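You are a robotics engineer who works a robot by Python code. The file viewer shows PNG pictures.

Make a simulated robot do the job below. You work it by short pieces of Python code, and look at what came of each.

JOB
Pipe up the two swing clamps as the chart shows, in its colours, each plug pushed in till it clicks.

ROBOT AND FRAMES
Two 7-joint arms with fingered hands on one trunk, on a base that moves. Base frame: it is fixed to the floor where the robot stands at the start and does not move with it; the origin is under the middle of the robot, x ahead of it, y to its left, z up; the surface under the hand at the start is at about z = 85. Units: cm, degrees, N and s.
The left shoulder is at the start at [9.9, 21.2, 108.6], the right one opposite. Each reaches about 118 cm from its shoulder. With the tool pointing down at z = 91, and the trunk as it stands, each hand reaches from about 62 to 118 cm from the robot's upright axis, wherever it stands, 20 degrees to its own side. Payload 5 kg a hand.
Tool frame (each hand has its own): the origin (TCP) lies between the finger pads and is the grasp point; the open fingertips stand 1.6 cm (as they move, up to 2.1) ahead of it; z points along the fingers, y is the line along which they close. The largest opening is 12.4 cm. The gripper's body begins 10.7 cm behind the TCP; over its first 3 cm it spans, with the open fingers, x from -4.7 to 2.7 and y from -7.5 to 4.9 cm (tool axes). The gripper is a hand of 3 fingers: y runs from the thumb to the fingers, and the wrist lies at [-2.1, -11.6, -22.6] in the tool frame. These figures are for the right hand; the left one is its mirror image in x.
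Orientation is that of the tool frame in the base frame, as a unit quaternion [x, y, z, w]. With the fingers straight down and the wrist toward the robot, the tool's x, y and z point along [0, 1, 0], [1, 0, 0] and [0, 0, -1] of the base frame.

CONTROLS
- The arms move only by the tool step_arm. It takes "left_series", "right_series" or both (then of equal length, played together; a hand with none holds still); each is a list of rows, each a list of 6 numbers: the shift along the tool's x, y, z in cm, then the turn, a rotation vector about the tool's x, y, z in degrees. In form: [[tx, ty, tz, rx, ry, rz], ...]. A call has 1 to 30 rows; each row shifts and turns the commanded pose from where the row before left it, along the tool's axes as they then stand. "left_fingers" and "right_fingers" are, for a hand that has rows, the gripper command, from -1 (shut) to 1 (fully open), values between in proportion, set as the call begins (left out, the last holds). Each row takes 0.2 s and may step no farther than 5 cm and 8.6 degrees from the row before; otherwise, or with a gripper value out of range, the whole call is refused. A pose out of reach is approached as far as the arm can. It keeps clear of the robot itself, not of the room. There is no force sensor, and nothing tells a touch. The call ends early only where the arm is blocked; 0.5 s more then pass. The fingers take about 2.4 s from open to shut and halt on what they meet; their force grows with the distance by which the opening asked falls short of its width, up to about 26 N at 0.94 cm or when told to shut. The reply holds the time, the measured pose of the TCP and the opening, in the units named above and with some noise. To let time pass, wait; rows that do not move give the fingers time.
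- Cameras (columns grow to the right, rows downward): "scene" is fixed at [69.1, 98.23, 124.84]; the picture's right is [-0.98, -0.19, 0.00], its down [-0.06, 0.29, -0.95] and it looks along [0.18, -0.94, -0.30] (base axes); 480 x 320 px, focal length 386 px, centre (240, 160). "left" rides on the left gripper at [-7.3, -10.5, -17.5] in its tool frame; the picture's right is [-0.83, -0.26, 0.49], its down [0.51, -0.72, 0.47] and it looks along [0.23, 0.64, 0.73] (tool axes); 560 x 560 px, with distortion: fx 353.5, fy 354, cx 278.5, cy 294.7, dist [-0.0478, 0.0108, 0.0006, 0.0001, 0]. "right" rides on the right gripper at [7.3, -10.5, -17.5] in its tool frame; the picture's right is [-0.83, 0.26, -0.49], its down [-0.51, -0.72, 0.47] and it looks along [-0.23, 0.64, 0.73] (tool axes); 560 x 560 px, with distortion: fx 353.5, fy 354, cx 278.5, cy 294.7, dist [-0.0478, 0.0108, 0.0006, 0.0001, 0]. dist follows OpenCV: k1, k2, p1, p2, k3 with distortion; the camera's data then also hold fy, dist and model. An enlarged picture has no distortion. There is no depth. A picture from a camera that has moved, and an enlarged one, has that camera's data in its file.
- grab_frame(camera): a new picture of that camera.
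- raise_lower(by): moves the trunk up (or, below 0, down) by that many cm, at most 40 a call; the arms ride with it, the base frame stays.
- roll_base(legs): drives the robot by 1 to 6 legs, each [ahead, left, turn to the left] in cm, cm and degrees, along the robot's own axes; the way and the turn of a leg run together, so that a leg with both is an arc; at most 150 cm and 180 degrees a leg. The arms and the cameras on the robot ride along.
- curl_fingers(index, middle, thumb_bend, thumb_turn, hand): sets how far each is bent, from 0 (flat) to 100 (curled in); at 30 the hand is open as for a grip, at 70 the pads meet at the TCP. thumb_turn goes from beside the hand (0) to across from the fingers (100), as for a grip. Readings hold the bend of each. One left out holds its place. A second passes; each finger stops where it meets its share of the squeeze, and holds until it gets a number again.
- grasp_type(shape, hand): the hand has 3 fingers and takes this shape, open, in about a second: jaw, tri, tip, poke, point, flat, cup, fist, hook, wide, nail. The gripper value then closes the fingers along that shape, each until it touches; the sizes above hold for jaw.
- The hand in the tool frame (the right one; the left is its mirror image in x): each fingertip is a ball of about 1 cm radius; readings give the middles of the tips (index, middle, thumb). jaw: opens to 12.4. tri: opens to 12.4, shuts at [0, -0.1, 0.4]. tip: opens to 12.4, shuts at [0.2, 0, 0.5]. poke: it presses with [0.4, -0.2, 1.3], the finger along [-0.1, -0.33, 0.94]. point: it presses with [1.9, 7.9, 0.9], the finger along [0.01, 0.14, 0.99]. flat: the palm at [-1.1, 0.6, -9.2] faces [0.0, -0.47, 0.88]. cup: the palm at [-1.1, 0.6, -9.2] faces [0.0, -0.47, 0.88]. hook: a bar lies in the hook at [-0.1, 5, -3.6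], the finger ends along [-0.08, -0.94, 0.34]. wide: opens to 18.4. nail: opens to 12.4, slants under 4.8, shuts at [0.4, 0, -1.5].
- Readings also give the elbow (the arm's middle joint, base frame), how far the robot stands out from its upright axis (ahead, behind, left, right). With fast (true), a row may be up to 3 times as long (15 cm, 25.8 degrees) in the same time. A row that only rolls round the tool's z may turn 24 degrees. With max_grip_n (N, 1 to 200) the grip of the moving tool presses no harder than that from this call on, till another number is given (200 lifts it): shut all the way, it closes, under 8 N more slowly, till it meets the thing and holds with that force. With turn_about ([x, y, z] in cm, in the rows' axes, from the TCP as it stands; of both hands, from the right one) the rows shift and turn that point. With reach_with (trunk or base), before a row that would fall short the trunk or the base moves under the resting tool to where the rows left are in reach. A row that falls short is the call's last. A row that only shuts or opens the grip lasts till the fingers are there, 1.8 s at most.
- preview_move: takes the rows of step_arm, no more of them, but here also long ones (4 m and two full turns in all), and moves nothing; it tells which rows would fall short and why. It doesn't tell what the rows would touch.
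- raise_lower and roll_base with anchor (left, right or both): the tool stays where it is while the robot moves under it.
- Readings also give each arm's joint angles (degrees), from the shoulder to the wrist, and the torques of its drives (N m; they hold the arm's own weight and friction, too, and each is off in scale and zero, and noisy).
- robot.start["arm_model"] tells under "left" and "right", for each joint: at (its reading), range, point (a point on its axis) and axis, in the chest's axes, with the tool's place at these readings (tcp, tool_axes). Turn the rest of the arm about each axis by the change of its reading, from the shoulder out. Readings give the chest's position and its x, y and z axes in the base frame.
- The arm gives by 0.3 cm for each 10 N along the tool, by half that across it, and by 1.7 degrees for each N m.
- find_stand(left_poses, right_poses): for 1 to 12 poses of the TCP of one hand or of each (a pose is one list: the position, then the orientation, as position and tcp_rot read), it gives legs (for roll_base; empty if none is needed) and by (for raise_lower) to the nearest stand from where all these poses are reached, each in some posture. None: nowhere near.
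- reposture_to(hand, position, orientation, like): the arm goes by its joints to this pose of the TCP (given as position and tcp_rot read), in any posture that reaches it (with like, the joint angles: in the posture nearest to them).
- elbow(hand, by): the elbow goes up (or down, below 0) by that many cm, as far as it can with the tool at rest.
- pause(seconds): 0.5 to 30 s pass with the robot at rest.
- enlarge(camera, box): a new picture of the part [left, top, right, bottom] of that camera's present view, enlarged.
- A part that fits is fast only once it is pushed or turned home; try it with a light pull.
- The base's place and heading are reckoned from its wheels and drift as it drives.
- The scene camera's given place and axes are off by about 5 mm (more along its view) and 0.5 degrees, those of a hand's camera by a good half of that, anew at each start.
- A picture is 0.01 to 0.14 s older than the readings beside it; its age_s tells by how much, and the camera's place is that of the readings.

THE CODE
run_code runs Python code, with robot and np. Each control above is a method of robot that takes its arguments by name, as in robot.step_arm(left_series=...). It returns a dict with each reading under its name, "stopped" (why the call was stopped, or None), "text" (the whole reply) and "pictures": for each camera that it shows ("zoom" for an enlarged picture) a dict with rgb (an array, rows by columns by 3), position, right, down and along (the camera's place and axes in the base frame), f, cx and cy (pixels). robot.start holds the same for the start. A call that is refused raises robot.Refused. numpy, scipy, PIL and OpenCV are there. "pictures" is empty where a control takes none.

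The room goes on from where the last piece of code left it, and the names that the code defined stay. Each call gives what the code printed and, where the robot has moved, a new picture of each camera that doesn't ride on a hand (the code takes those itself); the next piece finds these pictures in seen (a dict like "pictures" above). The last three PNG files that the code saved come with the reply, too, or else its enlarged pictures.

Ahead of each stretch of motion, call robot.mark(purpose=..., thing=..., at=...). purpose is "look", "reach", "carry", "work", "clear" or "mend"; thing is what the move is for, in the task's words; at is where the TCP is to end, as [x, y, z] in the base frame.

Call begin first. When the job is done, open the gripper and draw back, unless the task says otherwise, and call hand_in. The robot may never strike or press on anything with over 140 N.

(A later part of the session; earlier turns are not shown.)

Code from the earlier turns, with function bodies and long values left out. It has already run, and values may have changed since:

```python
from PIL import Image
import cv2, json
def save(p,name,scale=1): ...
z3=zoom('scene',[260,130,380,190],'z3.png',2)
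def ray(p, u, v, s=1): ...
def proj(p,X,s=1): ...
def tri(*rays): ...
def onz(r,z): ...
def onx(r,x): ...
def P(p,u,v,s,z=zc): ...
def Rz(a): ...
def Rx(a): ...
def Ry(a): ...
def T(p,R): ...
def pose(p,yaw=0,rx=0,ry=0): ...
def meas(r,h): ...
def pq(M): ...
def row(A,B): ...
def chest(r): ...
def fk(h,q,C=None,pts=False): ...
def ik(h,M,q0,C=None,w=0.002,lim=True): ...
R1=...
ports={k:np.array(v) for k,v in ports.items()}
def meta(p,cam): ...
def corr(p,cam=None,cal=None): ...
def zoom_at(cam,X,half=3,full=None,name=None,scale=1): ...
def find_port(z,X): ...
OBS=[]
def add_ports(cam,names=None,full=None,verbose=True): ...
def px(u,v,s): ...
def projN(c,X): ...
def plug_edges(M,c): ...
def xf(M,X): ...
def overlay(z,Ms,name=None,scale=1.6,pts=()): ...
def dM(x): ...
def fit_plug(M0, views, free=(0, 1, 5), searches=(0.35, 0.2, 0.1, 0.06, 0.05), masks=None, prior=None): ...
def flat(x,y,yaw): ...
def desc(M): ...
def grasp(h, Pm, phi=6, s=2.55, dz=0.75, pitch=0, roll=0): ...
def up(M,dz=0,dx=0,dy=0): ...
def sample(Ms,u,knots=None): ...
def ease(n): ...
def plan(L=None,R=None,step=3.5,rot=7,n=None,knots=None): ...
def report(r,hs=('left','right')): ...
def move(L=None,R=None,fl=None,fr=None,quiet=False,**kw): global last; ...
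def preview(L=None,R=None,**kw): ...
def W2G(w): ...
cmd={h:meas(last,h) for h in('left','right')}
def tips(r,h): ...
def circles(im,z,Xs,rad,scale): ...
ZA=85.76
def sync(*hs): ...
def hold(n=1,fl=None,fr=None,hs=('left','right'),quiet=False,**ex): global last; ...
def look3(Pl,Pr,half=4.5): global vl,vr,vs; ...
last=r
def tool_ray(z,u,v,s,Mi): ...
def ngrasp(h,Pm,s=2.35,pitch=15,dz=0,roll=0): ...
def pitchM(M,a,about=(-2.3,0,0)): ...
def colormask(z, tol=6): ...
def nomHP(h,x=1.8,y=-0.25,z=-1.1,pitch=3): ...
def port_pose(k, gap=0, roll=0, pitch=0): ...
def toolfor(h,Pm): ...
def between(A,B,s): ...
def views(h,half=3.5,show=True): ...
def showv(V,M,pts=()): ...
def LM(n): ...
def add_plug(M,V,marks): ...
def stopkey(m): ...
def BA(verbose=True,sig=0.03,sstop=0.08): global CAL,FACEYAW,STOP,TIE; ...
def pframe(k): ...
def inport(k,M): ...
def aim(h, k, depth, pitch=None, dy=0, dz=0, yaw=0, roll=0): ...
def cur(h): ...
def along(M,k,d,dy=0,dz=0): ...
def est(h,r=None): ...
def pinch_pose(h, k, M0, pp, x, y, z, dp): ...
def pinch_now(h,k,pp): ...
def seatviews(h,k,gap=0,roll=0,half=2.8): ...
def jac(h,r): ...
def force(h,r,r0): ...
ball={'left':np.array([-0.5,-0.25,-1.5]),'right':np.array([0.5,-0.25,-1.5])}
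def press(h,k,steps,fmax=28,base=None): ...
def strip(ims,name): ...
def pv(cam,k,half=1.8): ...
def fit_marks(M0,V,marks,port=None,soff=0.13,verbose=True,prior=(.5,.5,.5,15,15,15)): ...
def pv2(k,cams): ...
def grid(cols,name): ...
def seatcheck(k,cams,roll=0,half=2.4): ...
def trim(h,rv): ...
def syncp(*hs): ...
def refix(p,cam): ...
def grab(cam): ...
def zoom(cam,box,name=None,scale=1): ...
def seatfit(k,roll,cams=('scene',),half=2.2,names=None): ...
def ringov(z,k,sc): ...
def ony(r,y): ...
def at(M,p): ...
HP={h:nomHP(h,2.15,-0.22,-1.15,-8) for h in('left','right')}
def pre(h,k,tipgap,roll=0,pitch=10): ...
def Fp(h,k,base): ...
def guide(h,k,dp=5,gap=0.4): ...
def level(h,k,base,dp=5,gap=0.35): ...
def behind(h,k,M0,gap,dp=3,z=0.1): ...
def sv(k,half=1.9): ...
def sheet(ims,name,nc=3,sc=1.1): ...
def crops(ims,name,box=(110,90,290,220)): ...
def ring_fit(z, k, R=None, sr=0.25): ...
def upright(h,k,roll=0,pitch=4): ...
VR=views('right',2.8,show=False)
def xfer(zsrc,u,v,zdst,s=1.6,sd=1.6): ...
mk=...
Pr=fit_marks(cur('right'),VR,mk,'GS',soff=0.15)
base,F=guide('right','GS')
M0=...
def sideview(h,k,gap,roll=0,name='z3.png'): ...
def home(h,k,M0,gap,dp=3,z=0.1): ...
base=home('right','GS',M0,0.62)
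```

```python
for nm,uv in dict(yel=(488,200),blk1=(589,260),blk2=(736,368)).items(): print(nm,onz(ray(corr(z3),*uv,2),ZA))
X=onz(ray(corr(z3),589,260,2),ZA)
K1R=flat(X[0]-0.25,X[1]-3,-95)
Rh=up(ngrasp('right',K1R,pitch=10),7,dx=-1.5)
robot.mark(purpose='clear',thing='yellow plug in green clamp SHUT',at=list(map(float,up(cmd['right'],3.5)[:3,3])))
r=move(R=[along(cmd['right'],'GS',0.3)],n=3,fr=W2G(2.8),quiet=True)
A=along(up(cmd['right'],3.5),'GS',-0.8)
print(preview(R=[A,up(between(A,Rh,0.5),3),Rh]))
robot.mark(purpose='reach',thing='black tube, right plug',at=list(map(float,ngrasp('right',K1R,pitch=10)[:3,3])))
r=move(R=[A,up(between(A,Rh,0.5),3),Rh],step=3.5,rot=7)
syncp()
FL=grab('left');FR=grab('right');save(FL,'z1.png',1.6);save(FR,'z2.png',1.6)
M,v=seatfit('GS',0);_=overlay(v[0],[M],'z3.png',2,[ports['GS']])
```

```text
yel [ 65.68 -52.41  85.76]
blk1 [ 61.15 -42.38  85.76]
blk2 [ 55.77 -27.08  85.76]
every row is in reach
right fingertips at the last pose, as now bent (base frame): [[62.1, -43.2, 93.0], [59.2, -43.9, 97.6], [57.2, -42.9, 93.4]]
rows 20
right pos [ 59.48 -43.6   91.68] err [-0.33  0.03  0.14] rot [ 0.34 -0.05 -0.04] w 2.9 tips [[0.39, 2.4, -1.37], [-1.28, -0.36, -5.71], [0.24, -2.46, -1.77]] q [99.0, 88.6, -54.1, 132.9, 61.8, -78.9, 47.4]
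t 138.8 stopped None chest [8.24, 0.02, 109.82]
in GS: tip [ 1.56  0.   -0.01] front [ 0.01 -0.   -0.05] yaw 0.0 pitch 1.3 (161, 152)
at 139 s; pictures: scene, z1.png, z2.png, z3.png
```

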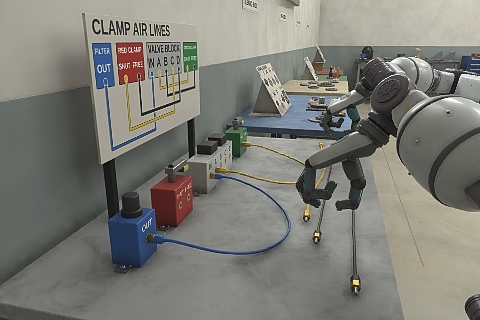

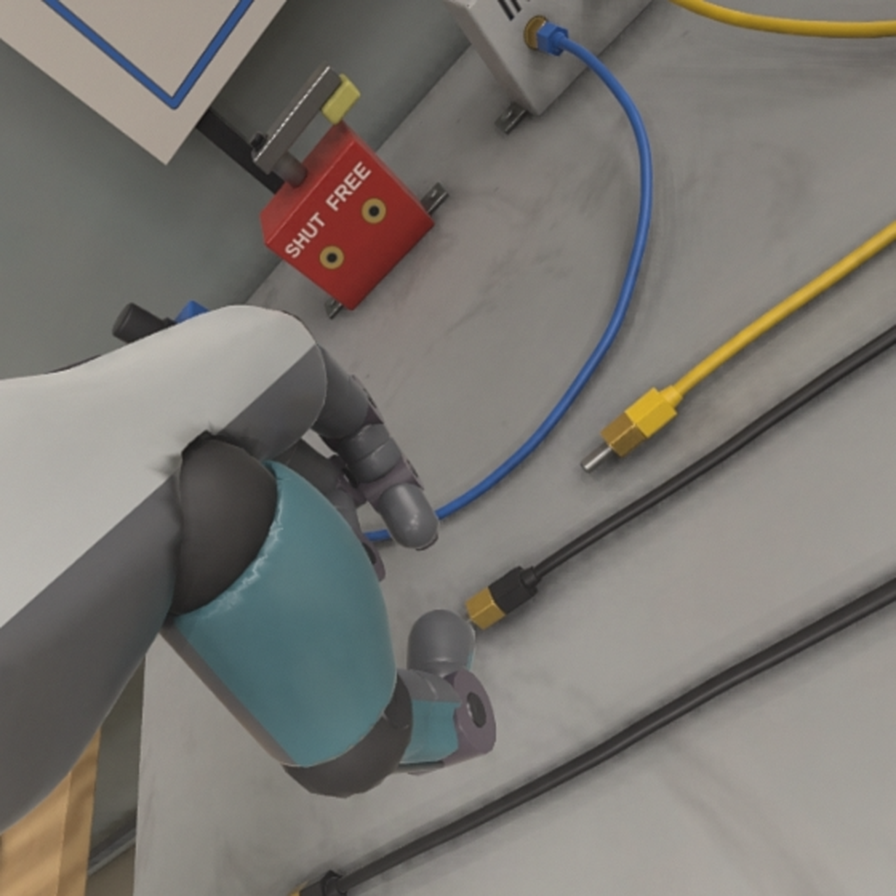

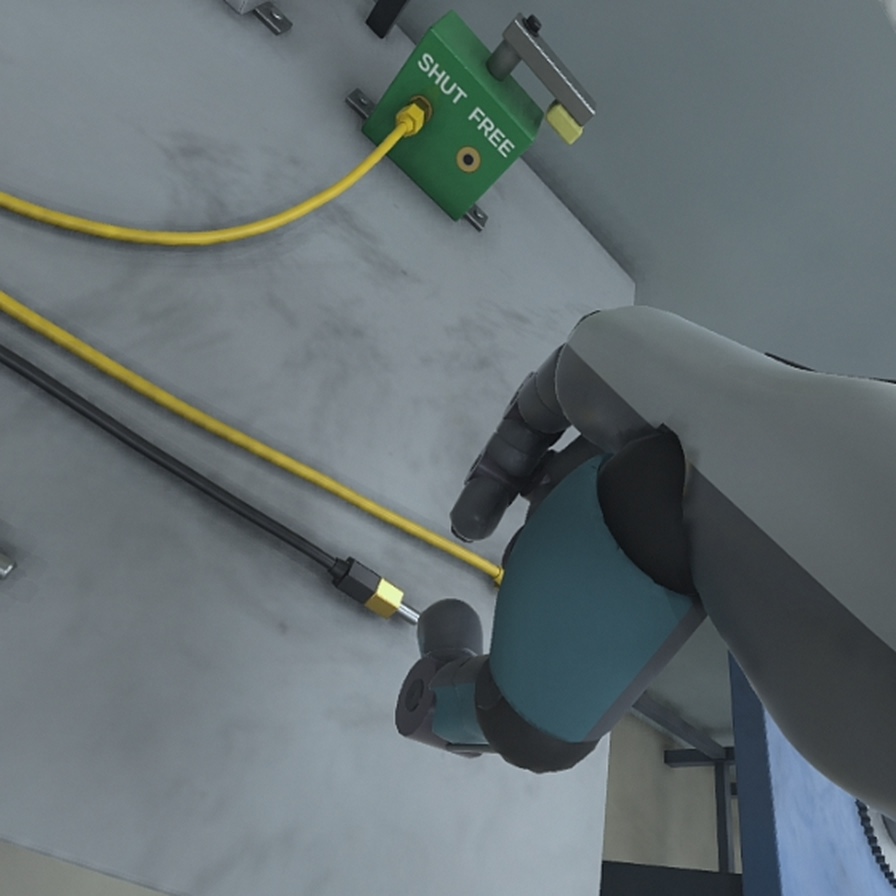

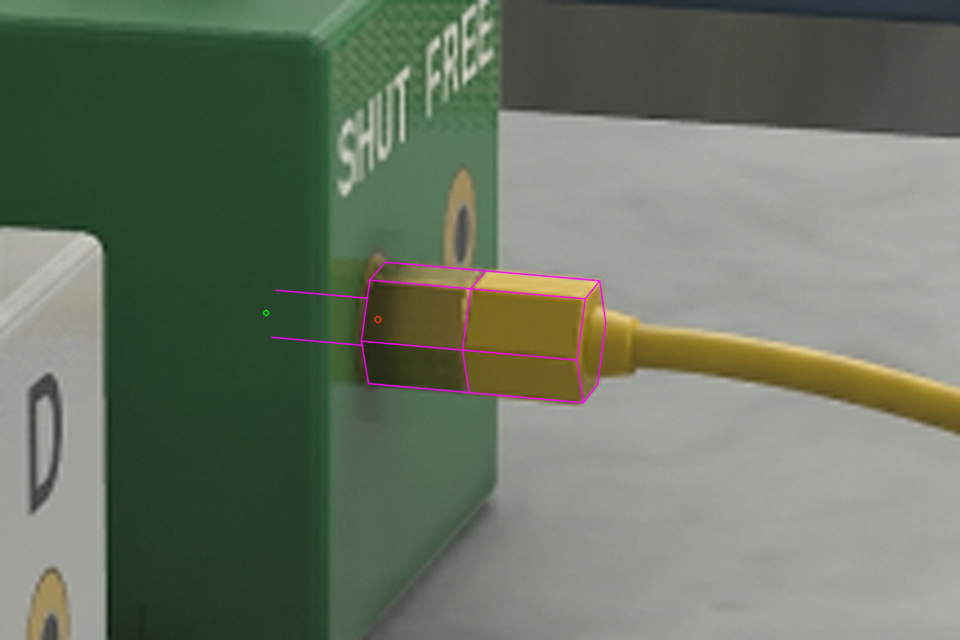

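```python
def locate(h,full,rear_uv,front_uv,name):
    a=onz(ray(corr(full),*rear_uv,1.6),ZA);b=onz(ray(corr(full),*front_uv,1.6),ZA);d=(b-a)/np.linalg.norm(b-a);m=(a+b)/2
    M=flat(*(m+d*1.5)[:2],np.degrees(np.arctan2(d[1],d[0])));z=zoom_at(h,m,3.3,full)
    M,q=fit_plug(M,[z],searches=(0.25,0.15,0.08,0.05));print(desc(M),q);overlay(z,[M],name);return M
K1L=locate('left',FL,(526,579),(473,613),'z1.png');K1R=locate('right',FR,(344,574),(396,604),'z2.png')
def rel(M,full,uvs): return xf(np.linalg.inv(M),np.array([onz(ray(corr(full),*uv,1.6),85.35) for uv in uvs]))[:,:2]
print('yellow by R',rel(K1R,FR,[(330,487),(380,513),(430,540),(480,566)]))
print('black2 by L',rel(K1L,FL,[(500,803),(600,753),(700,698)]),'blue',rel(K1L,FL,[(445,512),(500,475)]))
add_ports('left',['RS','RF'],FL);add_ports('right',['GF'],FR)
```

```text
front [67.07 25.17 85.76] yaw 86.0 pitch 0.0 (121, 94)
front [ 61.02 -44.61  85.76] yaw -96.4 pitch 0.0 (138, 92)
yellow by R [[-5.36  3.6 ]
 [-2.42  4.15]
 [ 0.84  4.7 ]
 [ 4.42  5.35]]
black2 by L [[ 2.29  7.48]
 [-2.65  7.57]
 [-7.    7.55]] blue [[-0.08 -6.59]
 [-3.92 -6.21]]
left ['RS', 'RF']
right ['GF']
at 139 s; pictures: z1.png, z2.png
```

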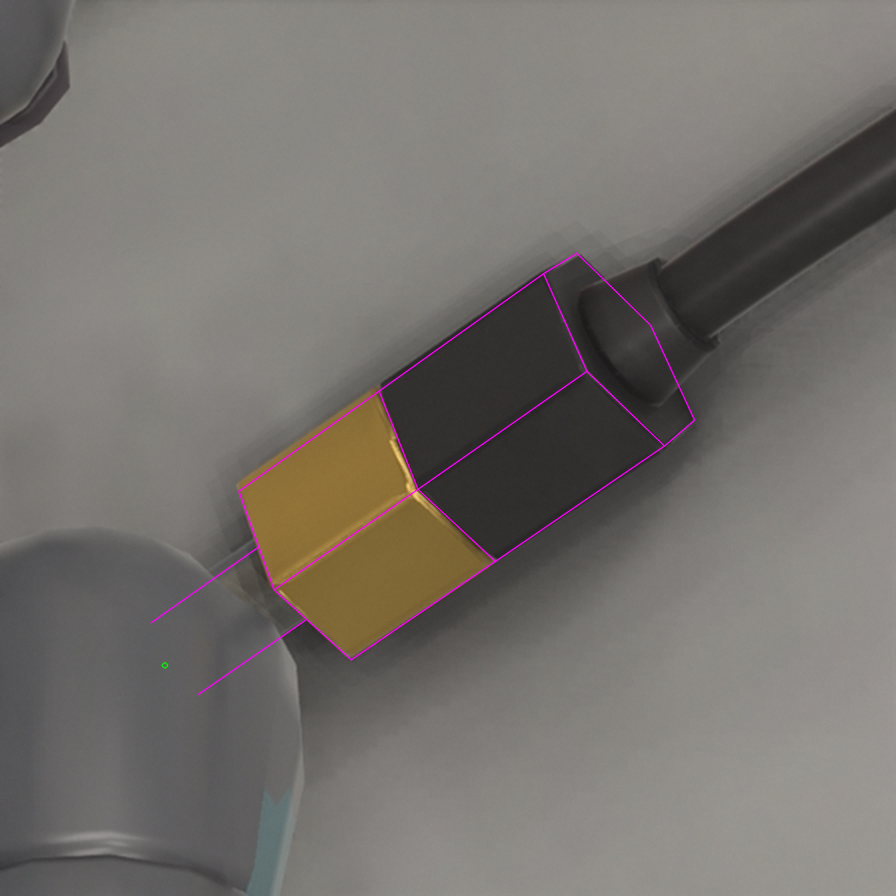

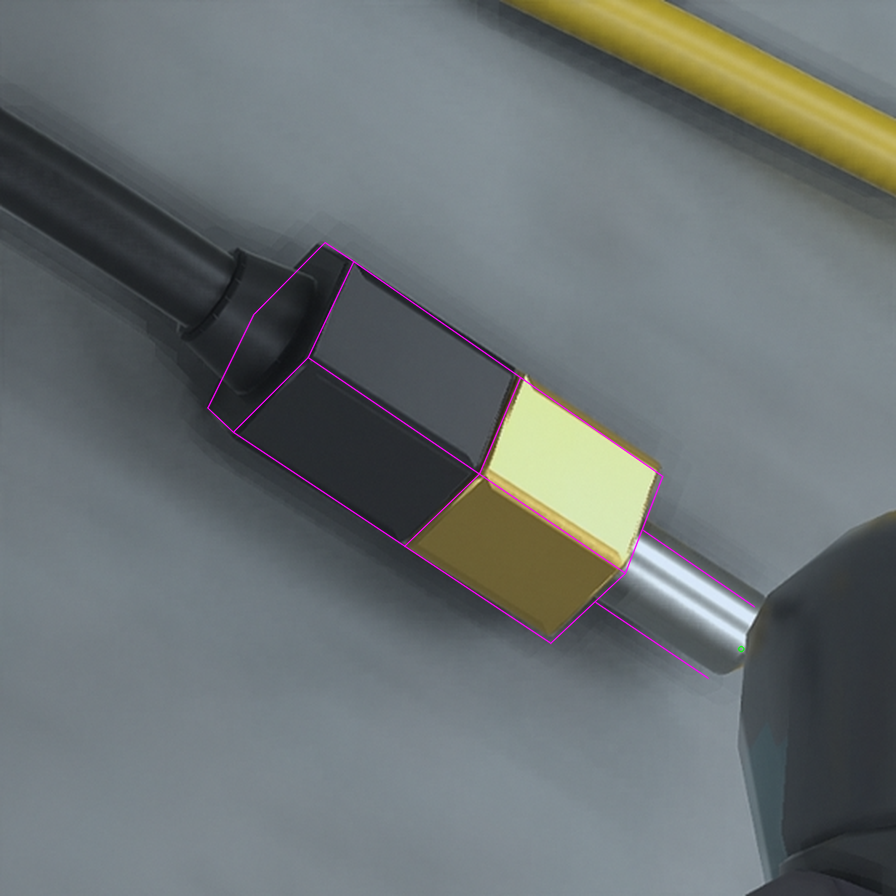

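```python
def pick(GL,GR,thing,fl=None,fr=None,nxt=None):
    robot.mark(purpose='reach',thing=thing,at=list(map(float,GL[:3,3])))
    move(L=[up(GL,3.5),up(GL,1.7)],R=[up(GR,3.5),up(GR,1.7)],step=2,rot=4,fl=fl,fr=fr,quiet=True)
    syncp();b=last
    move(L=[GL],R=[GR],step=0.8,quiet=True)
    print('down',[(est(h)[:3,3]-cmd[h][:3,3],force(h,last,b)) for h in('left','right')])
    r=hold(6,fl=-1,fr=-1,max_grip_n=5)
    ok=0.6<r['left_gripper_width']<1.4 and 0.6<r['right_gripper_width']<1.4
    if ok:
        robot.mark(purpose='carry',thing=thing,at=nxt)
        r=move(L=[up(cmd['left'],2.4,dy=-0.25)],R=[up(cmd['right'],2.4,dy=0.25)],step=0.8)
    for h,nm in(('left','z1.png'),('right','z2.png')):
        HP[h]=nomHP(h,2.05,-0.22,-1.1,-3);overlay(zoom_at(h,xf(cur(h),np.array([-1.5,0,0])),4),[cur(h)],nm)
GL=ngrasp('left',K1L,s=2.35,pitch=10,dz=0.0);GR=up(ngrasp('right',K1R,s=2.45,pitch=0,dz=-0.05),dx=-0.12)
print(preview([GL],[GR]))
pick(GL,GR,'black tube, both plugs',fr=W2G(2.5),nxt=[90.4,-8,88])
```

```text
every row is in reach
left fingertips at the last pose, as now bent (base frame): [[69.6, 22.6, 85.8], [66.8, 23.7, 90.4], [64.7, 23.0, 86.1]]
right fingertips at the last pose, as now bent (base frame): [[63.9, -42.5, 85.9], [60.9, -43.9, 90.2], [59.0, -42.1, 86.2]]
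down [(array([ 0.02, -0.01,  0.12]), array([-2.25,  0.25, -3.87])), (array([-0.02,  0.14,  0.07]), array([-0.17,  0.1 , -5.34]))]
left pos [67.33 23.24 84.56] err [ 0.14 -0.14  0.02] rot [-0.34 -0.02 -0.18] w 1.16 tips [[-0.63, 1.44, -1.47], [1.39, -0.3, -6.86], [-0.22, -1.8, -1.69]] q [102.0, 59.8, -63.9, 129.8, 47.2, -89.8, 55.4]
right pos [ 61.34 -42.54  84.63] err [-0.04  0.01  0.22] rot [-0.02 -0.32 -0.11] w 1.02 tips [[0.58, 1.39, -1.44], [-1.3, -0.41, -6.92], [0.23, -1.83, -1.61]] q [92.2, 89.9, -58.0, 130.1, 59.3, -64.2, 54.0]
t 144.5 stopped None chest [8.25, 0.02, 109.59]
rows 6
left pos [67.26 23.11 86.88] err [ 0.07 -0.02 -0.06] rot [-0.34 -0.02 -0.18] w 0.91 tips [[-0.61, 1.34, -1.48], [1.17, -0.39, -6.47], [-0.29, -1.78, -1.55]] q [103.7, 59.2, -62.5, 129.9, 49.4, -91.9, 54.9]
right pos [ 61.43 -42.24  86.78] err [ 0.05  0.06 -0.03] rot [-0.16  0.01 -0.11] w 1.0 tips [[0.58, 1.39, -1.44], [-1.3, -0.41, -6.92], [0.23, -1.83, -1.61]] q [93.5, 89.5, -55.9, 130.2, 62.1, -67.0, 52.8]
t 146.1 stopped None chest [8.28, 0.02, 109.59]
at 146 s; pictures: scene, z1.png, z2.png
```

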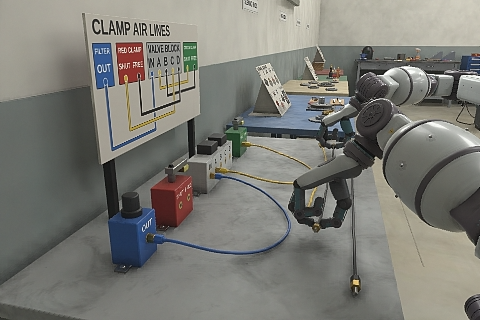

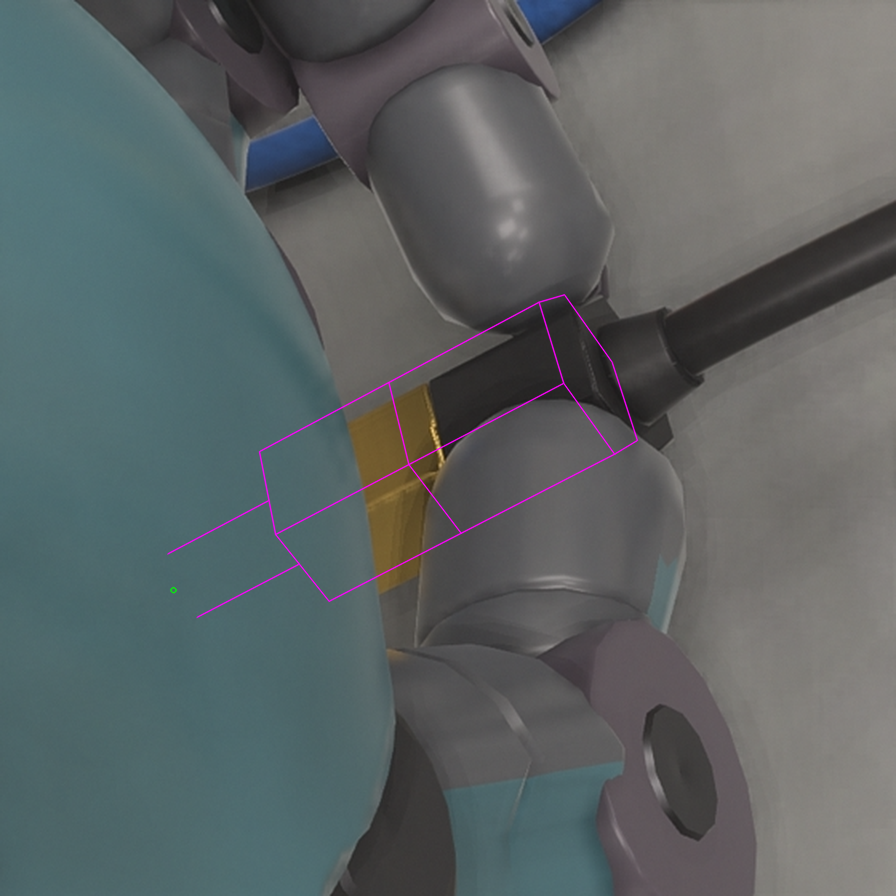

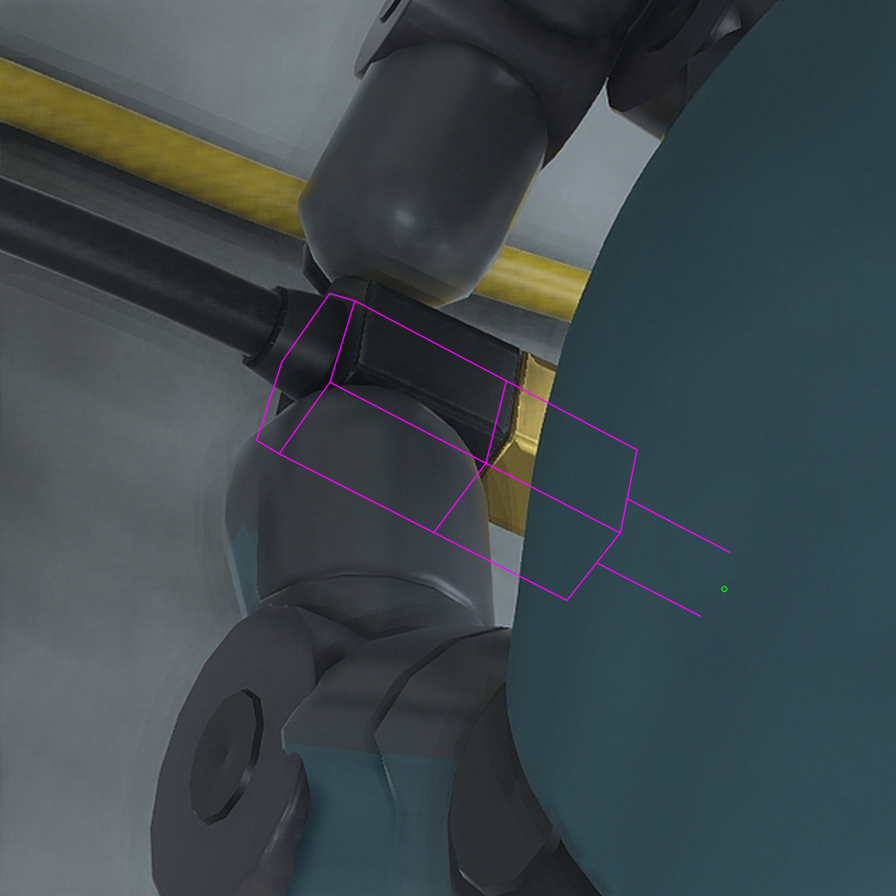

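```python
HP={'left':nomHP('left',1.9,-0.22,-1.1,-8),'right':nomHP('right',2.25,-0.22,-1.2,-8)}
A=pre('left','B',1.3,15);B=pre('right','GF',1.4,0);print(A[:3,3],B[:3,3])
L0_=cmd['left'].copy();R0_=cmd['right'].copy()
Lw=[at(L0_,[70,22.3,94]),at(between(L0_,A,0.12),[83,18.5,96]),at(between(L0_,A,0.6),[86.5,3,94.5]),up(A,2.8,dx=-0.7,dy=0.2),A]
Rw=[at(R0_,[64.5,-42.5,94]),at(between(R0_,B,0.12),[80,-44,96]),at(between(R0_,B,0.6),[84.5,-42,93]),up(B,2.2,dx=-0.7,dy=-0.2),B]
kn=[0,.14,.38,.66,.92,1]
print(preview(Lw,Rw,knots=kn,step=3.3,rot=6.5))
robot.mark(purpose='carry',thing='black tube to valve B and green FREE',at=list(map(float,A[:3,3])))
r=move(Lw,Rw,knots=kn,step=3.3,rot=6.5,fl=-1,fr=-1,max_grip_n=12)
syncp()
VL=views('left',2.8,show=False);showv(VL,cur('left'),[ports['B']])
```

```text
[90.71 -8.   88.08] [ 88.43 -38.11  88.  ]
every row is in reach
left fingertips at the last pose, as now bent (base frame): [[89.7, -9.6, 90.5], [91.4, -9.2, 95.8], [90.1, -6.7, 91.3]]
right fingertips at the last pose, as now bent (base frame): [[87.6, -36.7, 90.5], [89.2, -38.6, 96.0], [87.7, -39.9, 90.7]]
rows 32
left pos [90.62 -8.01 88.08] err [-0.09 -0.01 -0.  ] rot [-0.28 -0.11  0.17] w 0.78 tips [[-0.58, 1.19, -1.5], [1.32, -0.28, -7.04], [-0.29, -1.78, -1.55]] q [118.1, 7.2, -65.2, 53.7, 84.4, -87.1, -48.0]
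right pos [ 88.52 -38.22  88.14] err [ 0.09 -0.11  0.14] rot [-0.15  0.28 -0.31] w 0.63 tips [[0.69, 1.24, -1.44], [-1.36, -0.26, -7.15], [0.28, -1.6, -1.74]] q [111.4, 43.5, -55.1, 56.8, 102.9, -93.4, -74.1]
t 154.1 stopped None chest [8.26, -0.04, 109.82]
at 154 s; pictures: scene, z1.png, z2.png, z3.png
```

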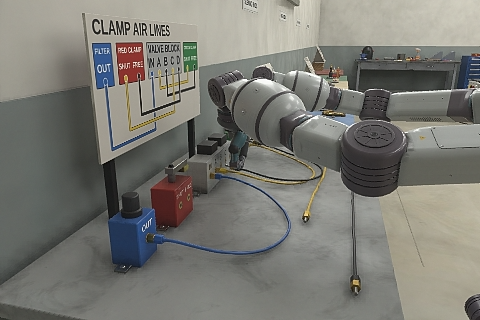

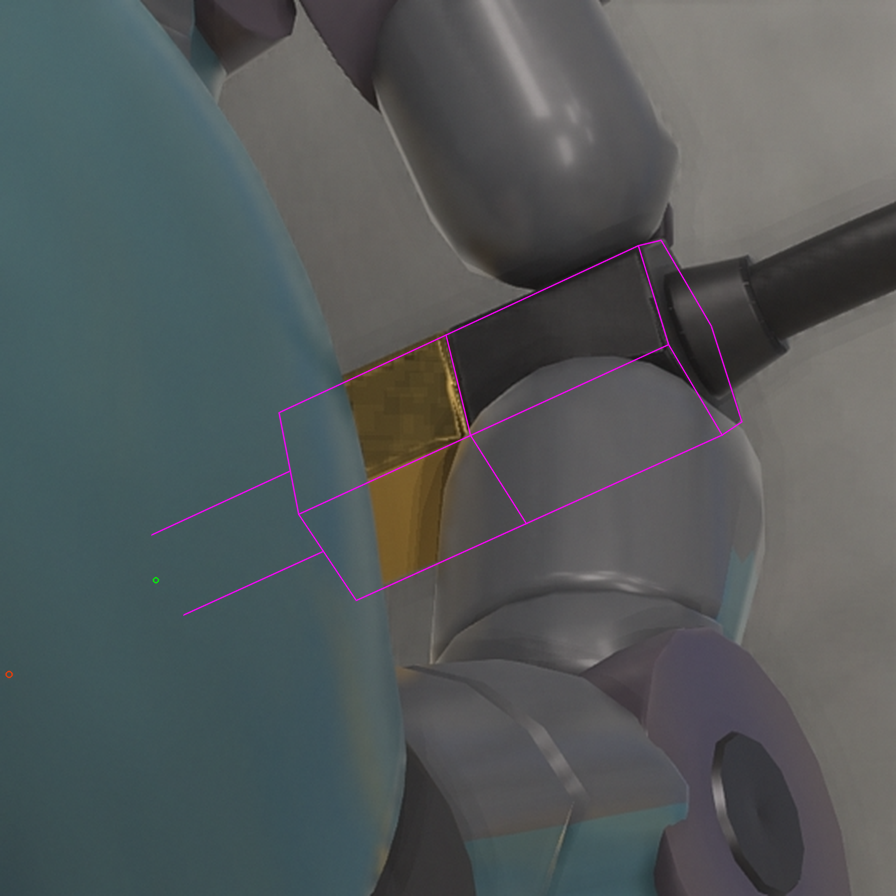

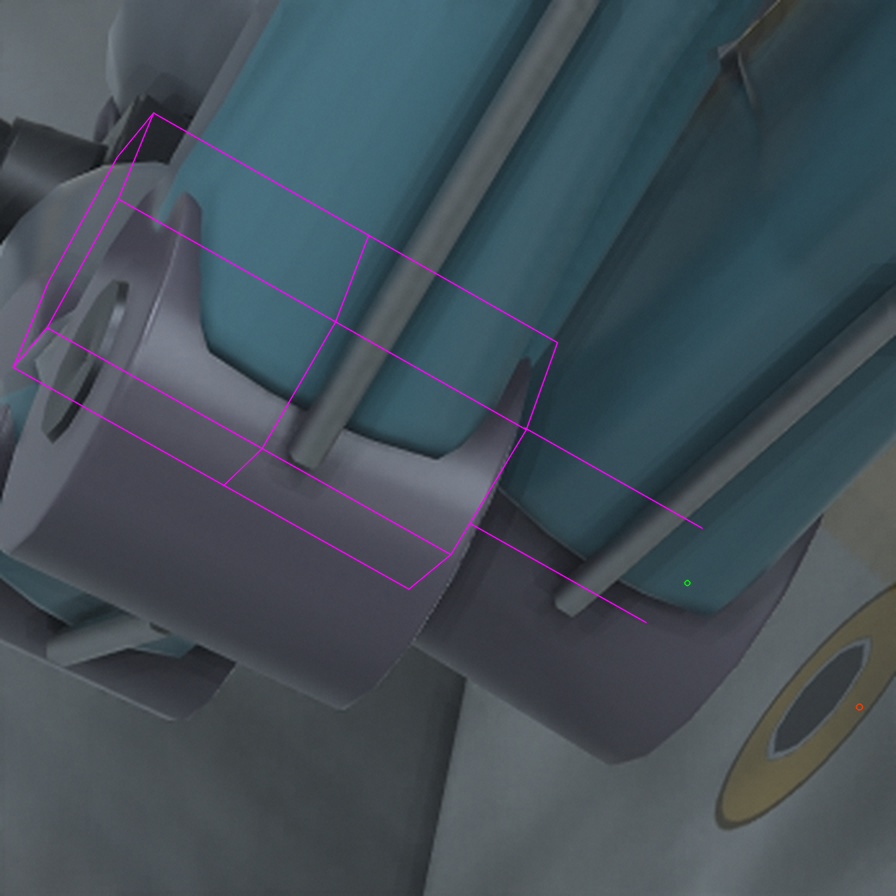

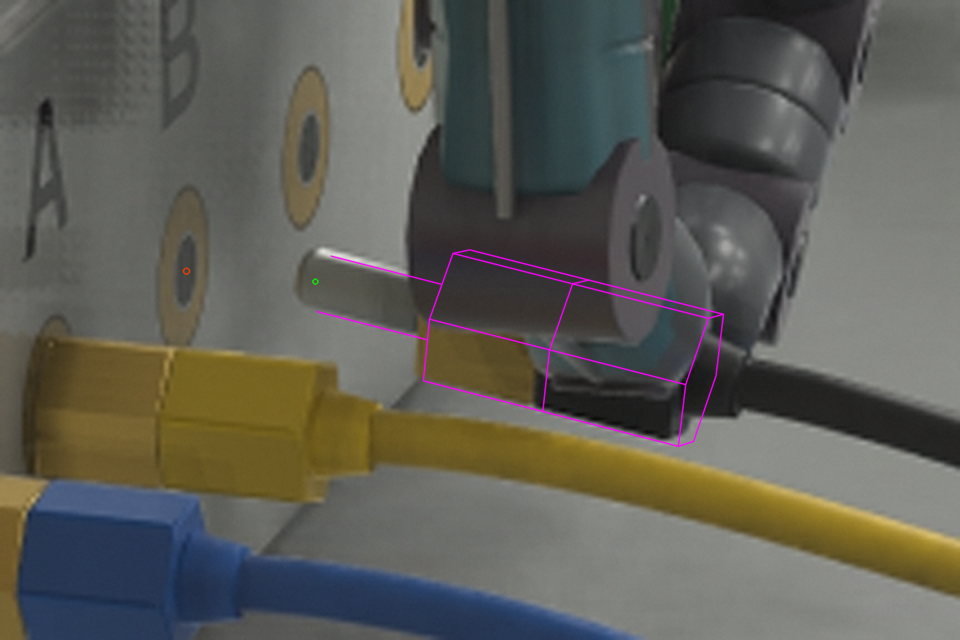

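```python
mk=dict(own=dict(m2=(447,331),m1=(469,435),r2=(638,247),r3=(660,242),boot=(768,303),e2=(343,376),e1=(367,477),e0=(385,585),e0b=(438,565)),
 scene=dict(tip=(306,275),boot=(745,386),f5=(418,376),m5=(534,405),r5=(668,440),B=(186,271)),other=dict(r1=(143,95),B=(819,699)))
Pl=fit_marks(cur('left'),VL,mk,'B')
HP['left']=np.linalg.inv(cmd['left'])@Pl;print(HP['left'])
t=xf(np.linalg.inv(pframe('B'))@Pl,LM('tip'))
if abs(t[1])<0.35 and abs(t[2])<0.35:
    robot.mark(purpose='work',thing='black plug into valve block B',at=list(map(float,aim('left','B',1.55,0)[:3,3])))
    base,F=guide('left','B')
    if F[0]<6.5: M0,pp=level('left','B',base)
    sideview('left','B',0.6,15)
```

```text
in B: tip [-1.38 -0.12  0.01] front [-2.91 -0.09 -0.24] yaw -1.0 pitch 9.3
 res [-0.5  0.6 -0.4 -0.   0.1 -0.1  0.8 -0.3 -0.2  0.  -0.7 -0.5  0.3  1.  -0.9 -0.3 -0.2  0.2  0.3 -0.1 -0.1 -0.8 -0.3 -0.1 -0.1  0.1 -0.4  0.1  0.  -0.1  0.1
 -0.2 -0.7 -0.   0.5  0.1 -1.6  0.4 -1.1  0.2  0.2  0.1  0.   0.  -0.1]
 offs {'own': array([-0.12, -0.04, -0.03]), 'scene': array([-0.,  0., -0.]), 'other': array([-0.21,  0.06, -0.14])} sd [0.02 0.05 0.02 1.84 0.62 0.72]
[[ 0.99  0.02 -0.13  1.99]
 [ 0.02 -1.    0.   -0.27]
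 [-0.13 -0.01 -0.99 -1.16]
 [ 0.    0.    0.    1.  ]]
entered: F [4.2  0.86 0.4 ] pos err [-0.02  0.03  0.02]
levelled: s 2.46 pinch [-2.77  0.12 -0.27] F [13.84 -1.14  6.14]
at 157 s; pictures: scene, z3.png, z1.png
```

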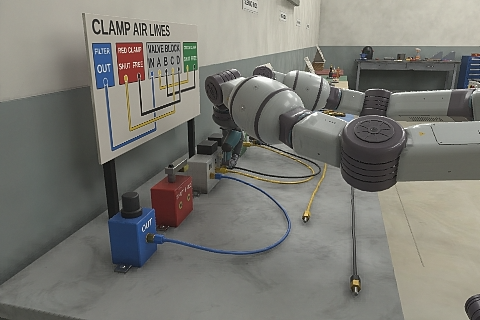

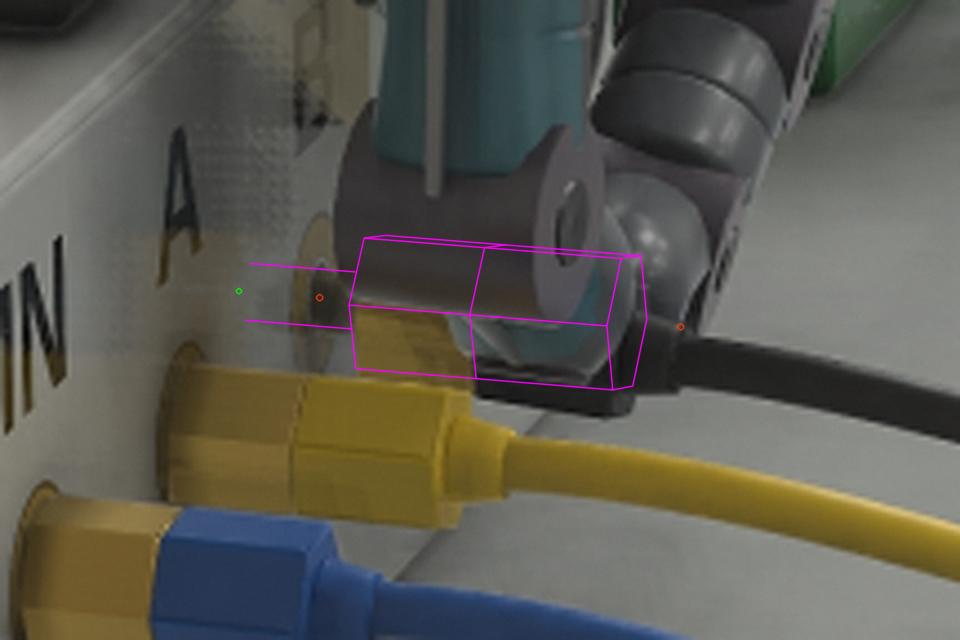

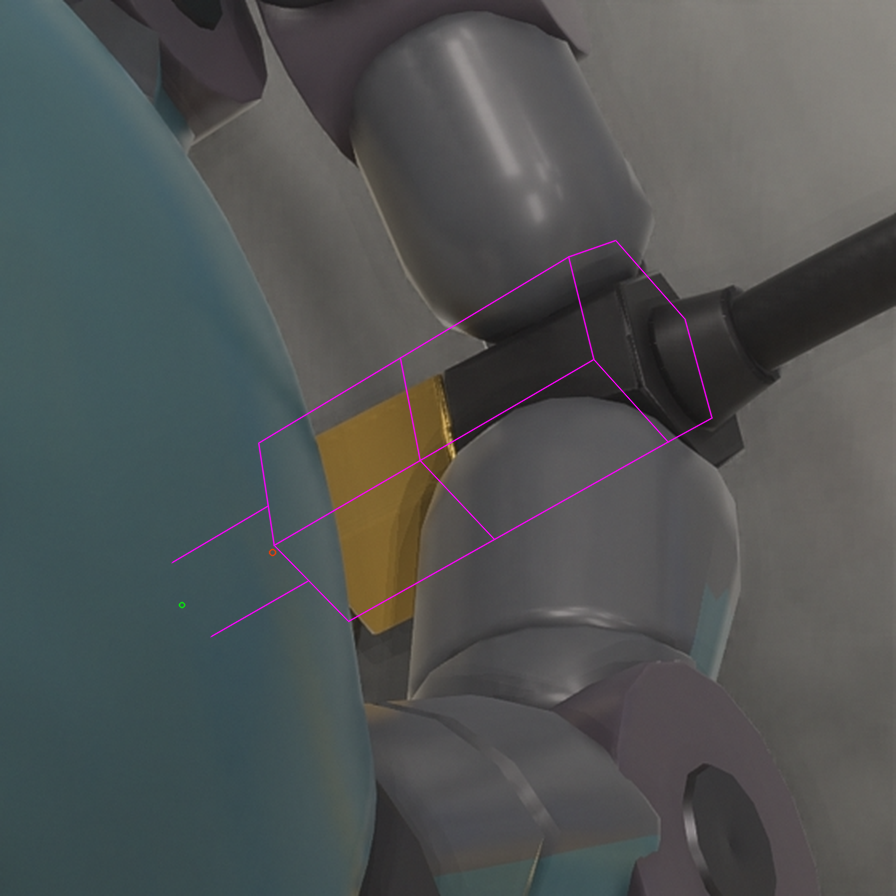

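```python
base=home('left','B',M0,0.62,z=0.15)
```

```text
behind: tips [-4.62 -0.91 -0.19 -4.39  1.08  0.61] w 0.17
cmd x -2.65 tips x [-3.7  -3.71] F [29.47  2.67  0.28] w 0.01
cmd x -4.32 tips x [-4.12 -3.92] F [-5.43  0.2  -3.17] w 0.01
at 165 s; pictures: scene, z1.png
```

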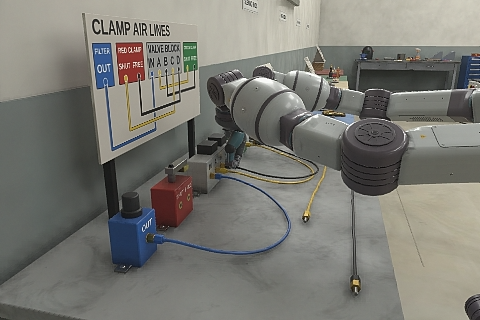

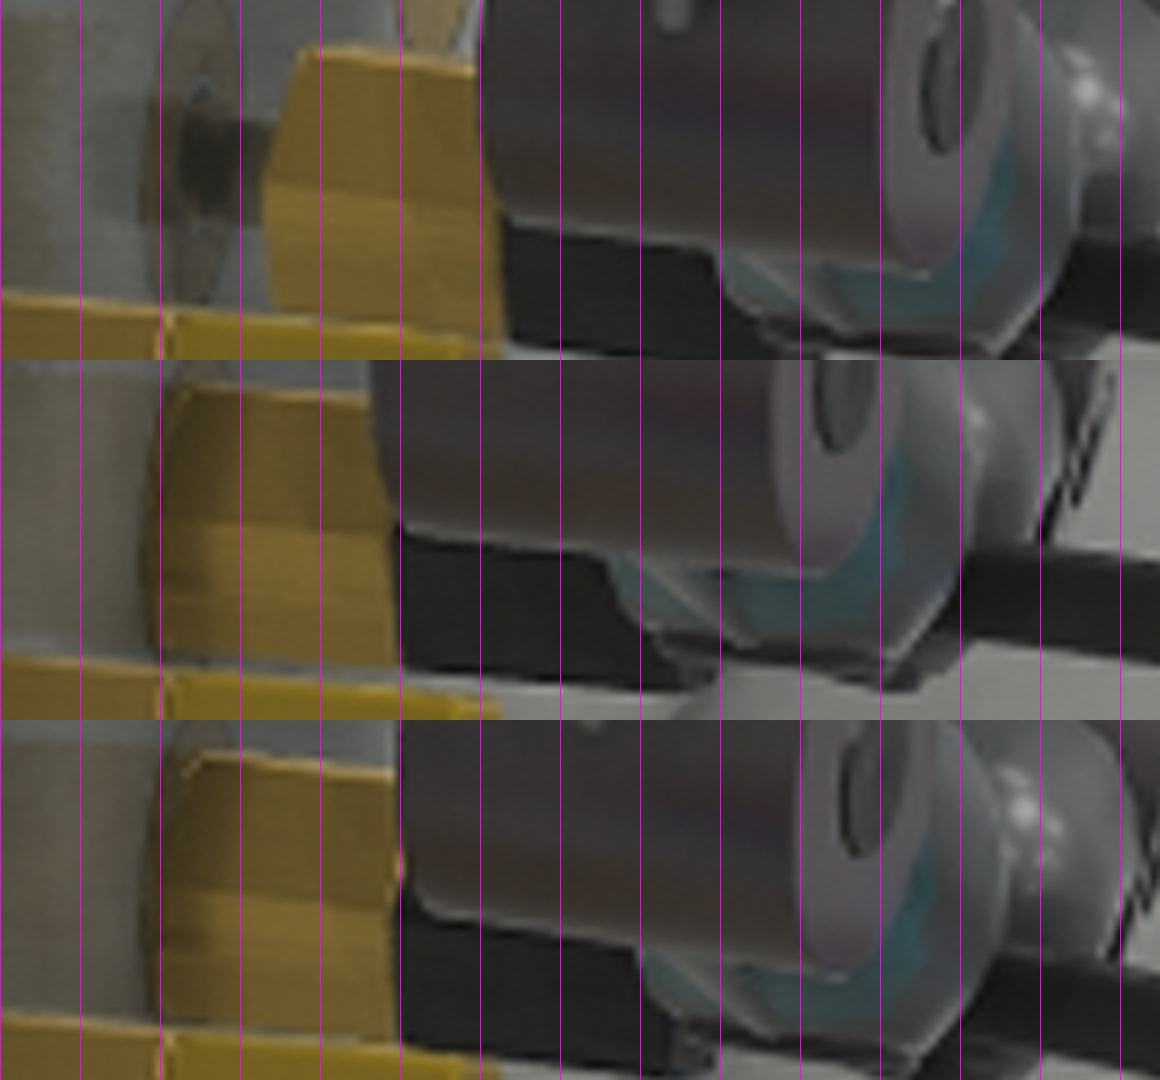

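```python
FRgs=FR
Lh=up(ngrasp('left',flat(69.4,15.3,83),pitch=10),7,dx=-1.5)
robot.mark(purpose='clear',thing='black plug in valve block B',at=list(map(float,Lh[:3,3])))
r=move(L=[along(cmd['left'],'B',0.25)],n=3,fl=W2G(2.8),quiet=True)
A=along(cmd['left']@T([0,0,-3.5],np.eye(3)),'B',-0.8)
r=move(L=[A,up(between(A,Lh,0.5),3),Lh],step=3.5,rot=7)
syncp()
VR=views('right',2.8,show=False)
overlay(VR['own'],[cur('right')],'z1.png');overlay(VR['scene'],[cur('right')],'z3.png',2,[ports['GF']])
FR=grab('right');save(FR,'z2.png',1.6)
_=seatfit('B',15)
```

```text
rows 19
left pos [67.95 13.72 91.5 ] err [ 0.02  0.22 -0.04] rot [-0.35 -0.27  0.06] w 2.85 tips [[-0.39, 2.45, -1.41], [1.24, -0.37, -5.72], [-0.34, -2.54, -1.69]] q [110.6, 46.8, -63.9, 127.5, 51.4, -100.2, 58.3]
t 170.9 stopped None chest [8.31, 0.07, 109.66]
in B: tip [ 1.55  0.03 -0.09] front [ 0.    0.03 -0.1 ] yaw -0.1 pitch 0.2 (111, 105)
at 171 s; pictures: scene, z1.png, z3.png, z2.png
```

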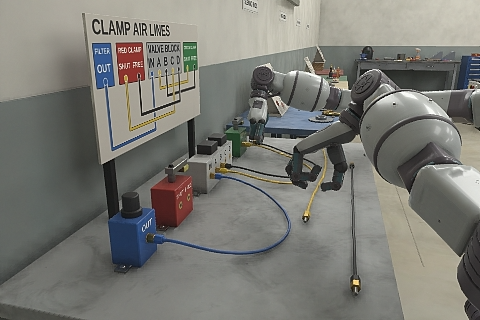

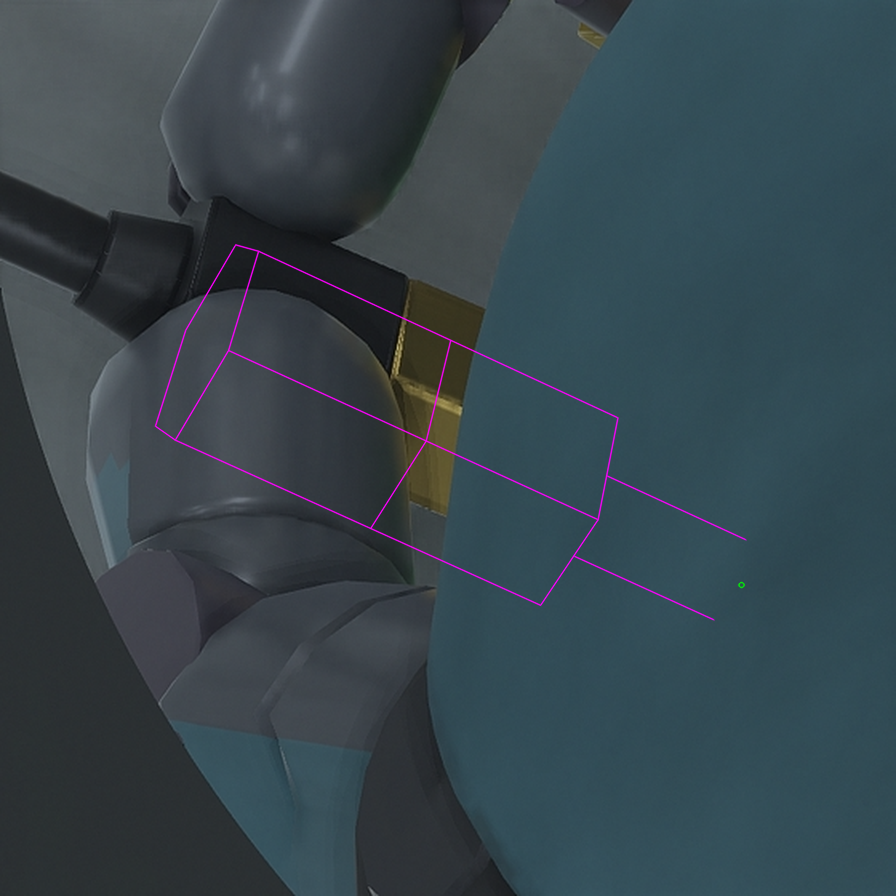

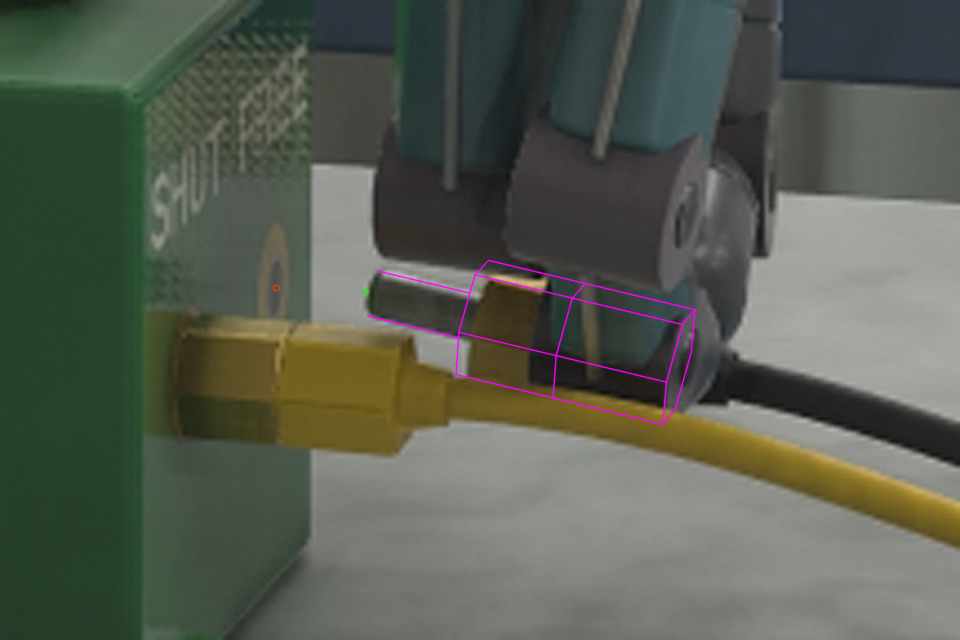

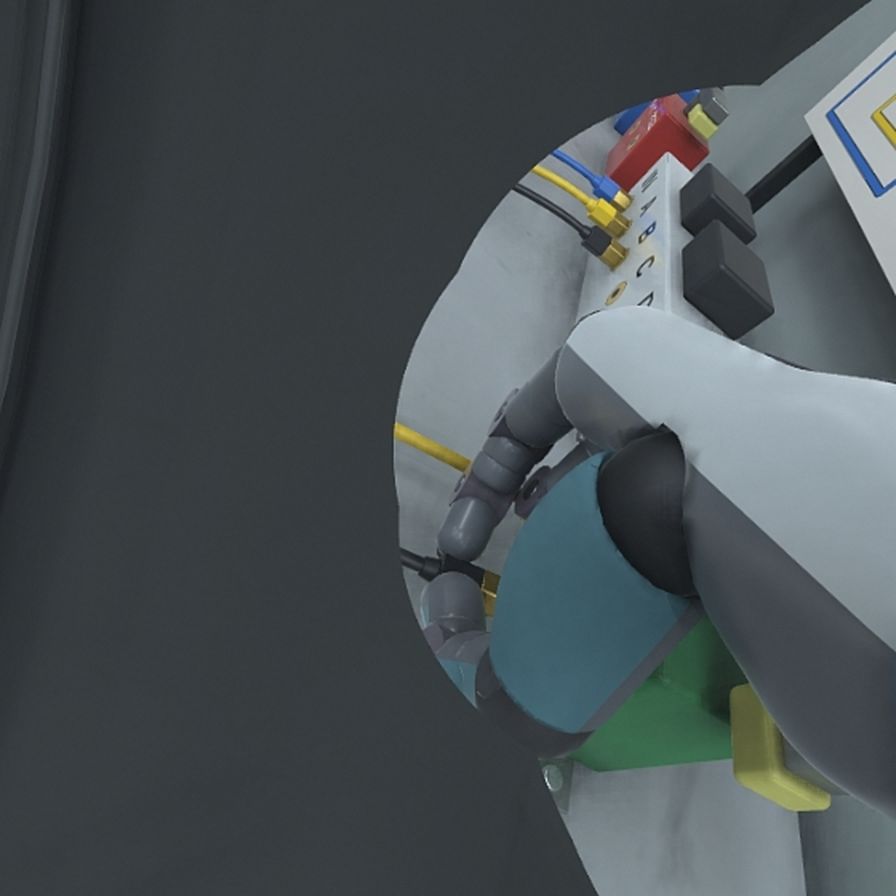

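```python
R1['cam']='right';FRgs['cam']='right'
def cropshow(p,u,v,r=14,s=16):
    u0=int(u/1.6)-r;v0=int(v/1.6)-r
    return cv2.resize(p['rgb'][v0:v0+2*r,u0:u0+2*r].astype(np.uint8),None,fx=s,fy=s,interpolation=cv2.INTER_CUBIC),(u0,v0)
cs_=[cropshow(R1,372,482),cropshow(R1,329,462),cropshow(FRgs,478,217),cropshow(FRgs,468,159)]
Image.fromarray(np.vstack([np.hstack([cs_[0][0],cs_[1][0]]),np.hstack([cs_[2][0],cs_[3][0]])])).save('z1.png')
X=onz(ray(corr(FR),553,778,1.6),85.7);print(X)
zsc=zoom_at('right',X,2,name='z2.png',scale=1.6)
zC=zoom_at('right',ports['C'],2);print(find_port(zC,ports['C']),proj(corr(zC),ports['C']))
```

```text
[ 96.1 -42.4  85.7]
[243.91 260.91] [276.45 285.84]
at 171 s; pictures: z1.png, z2.png
```

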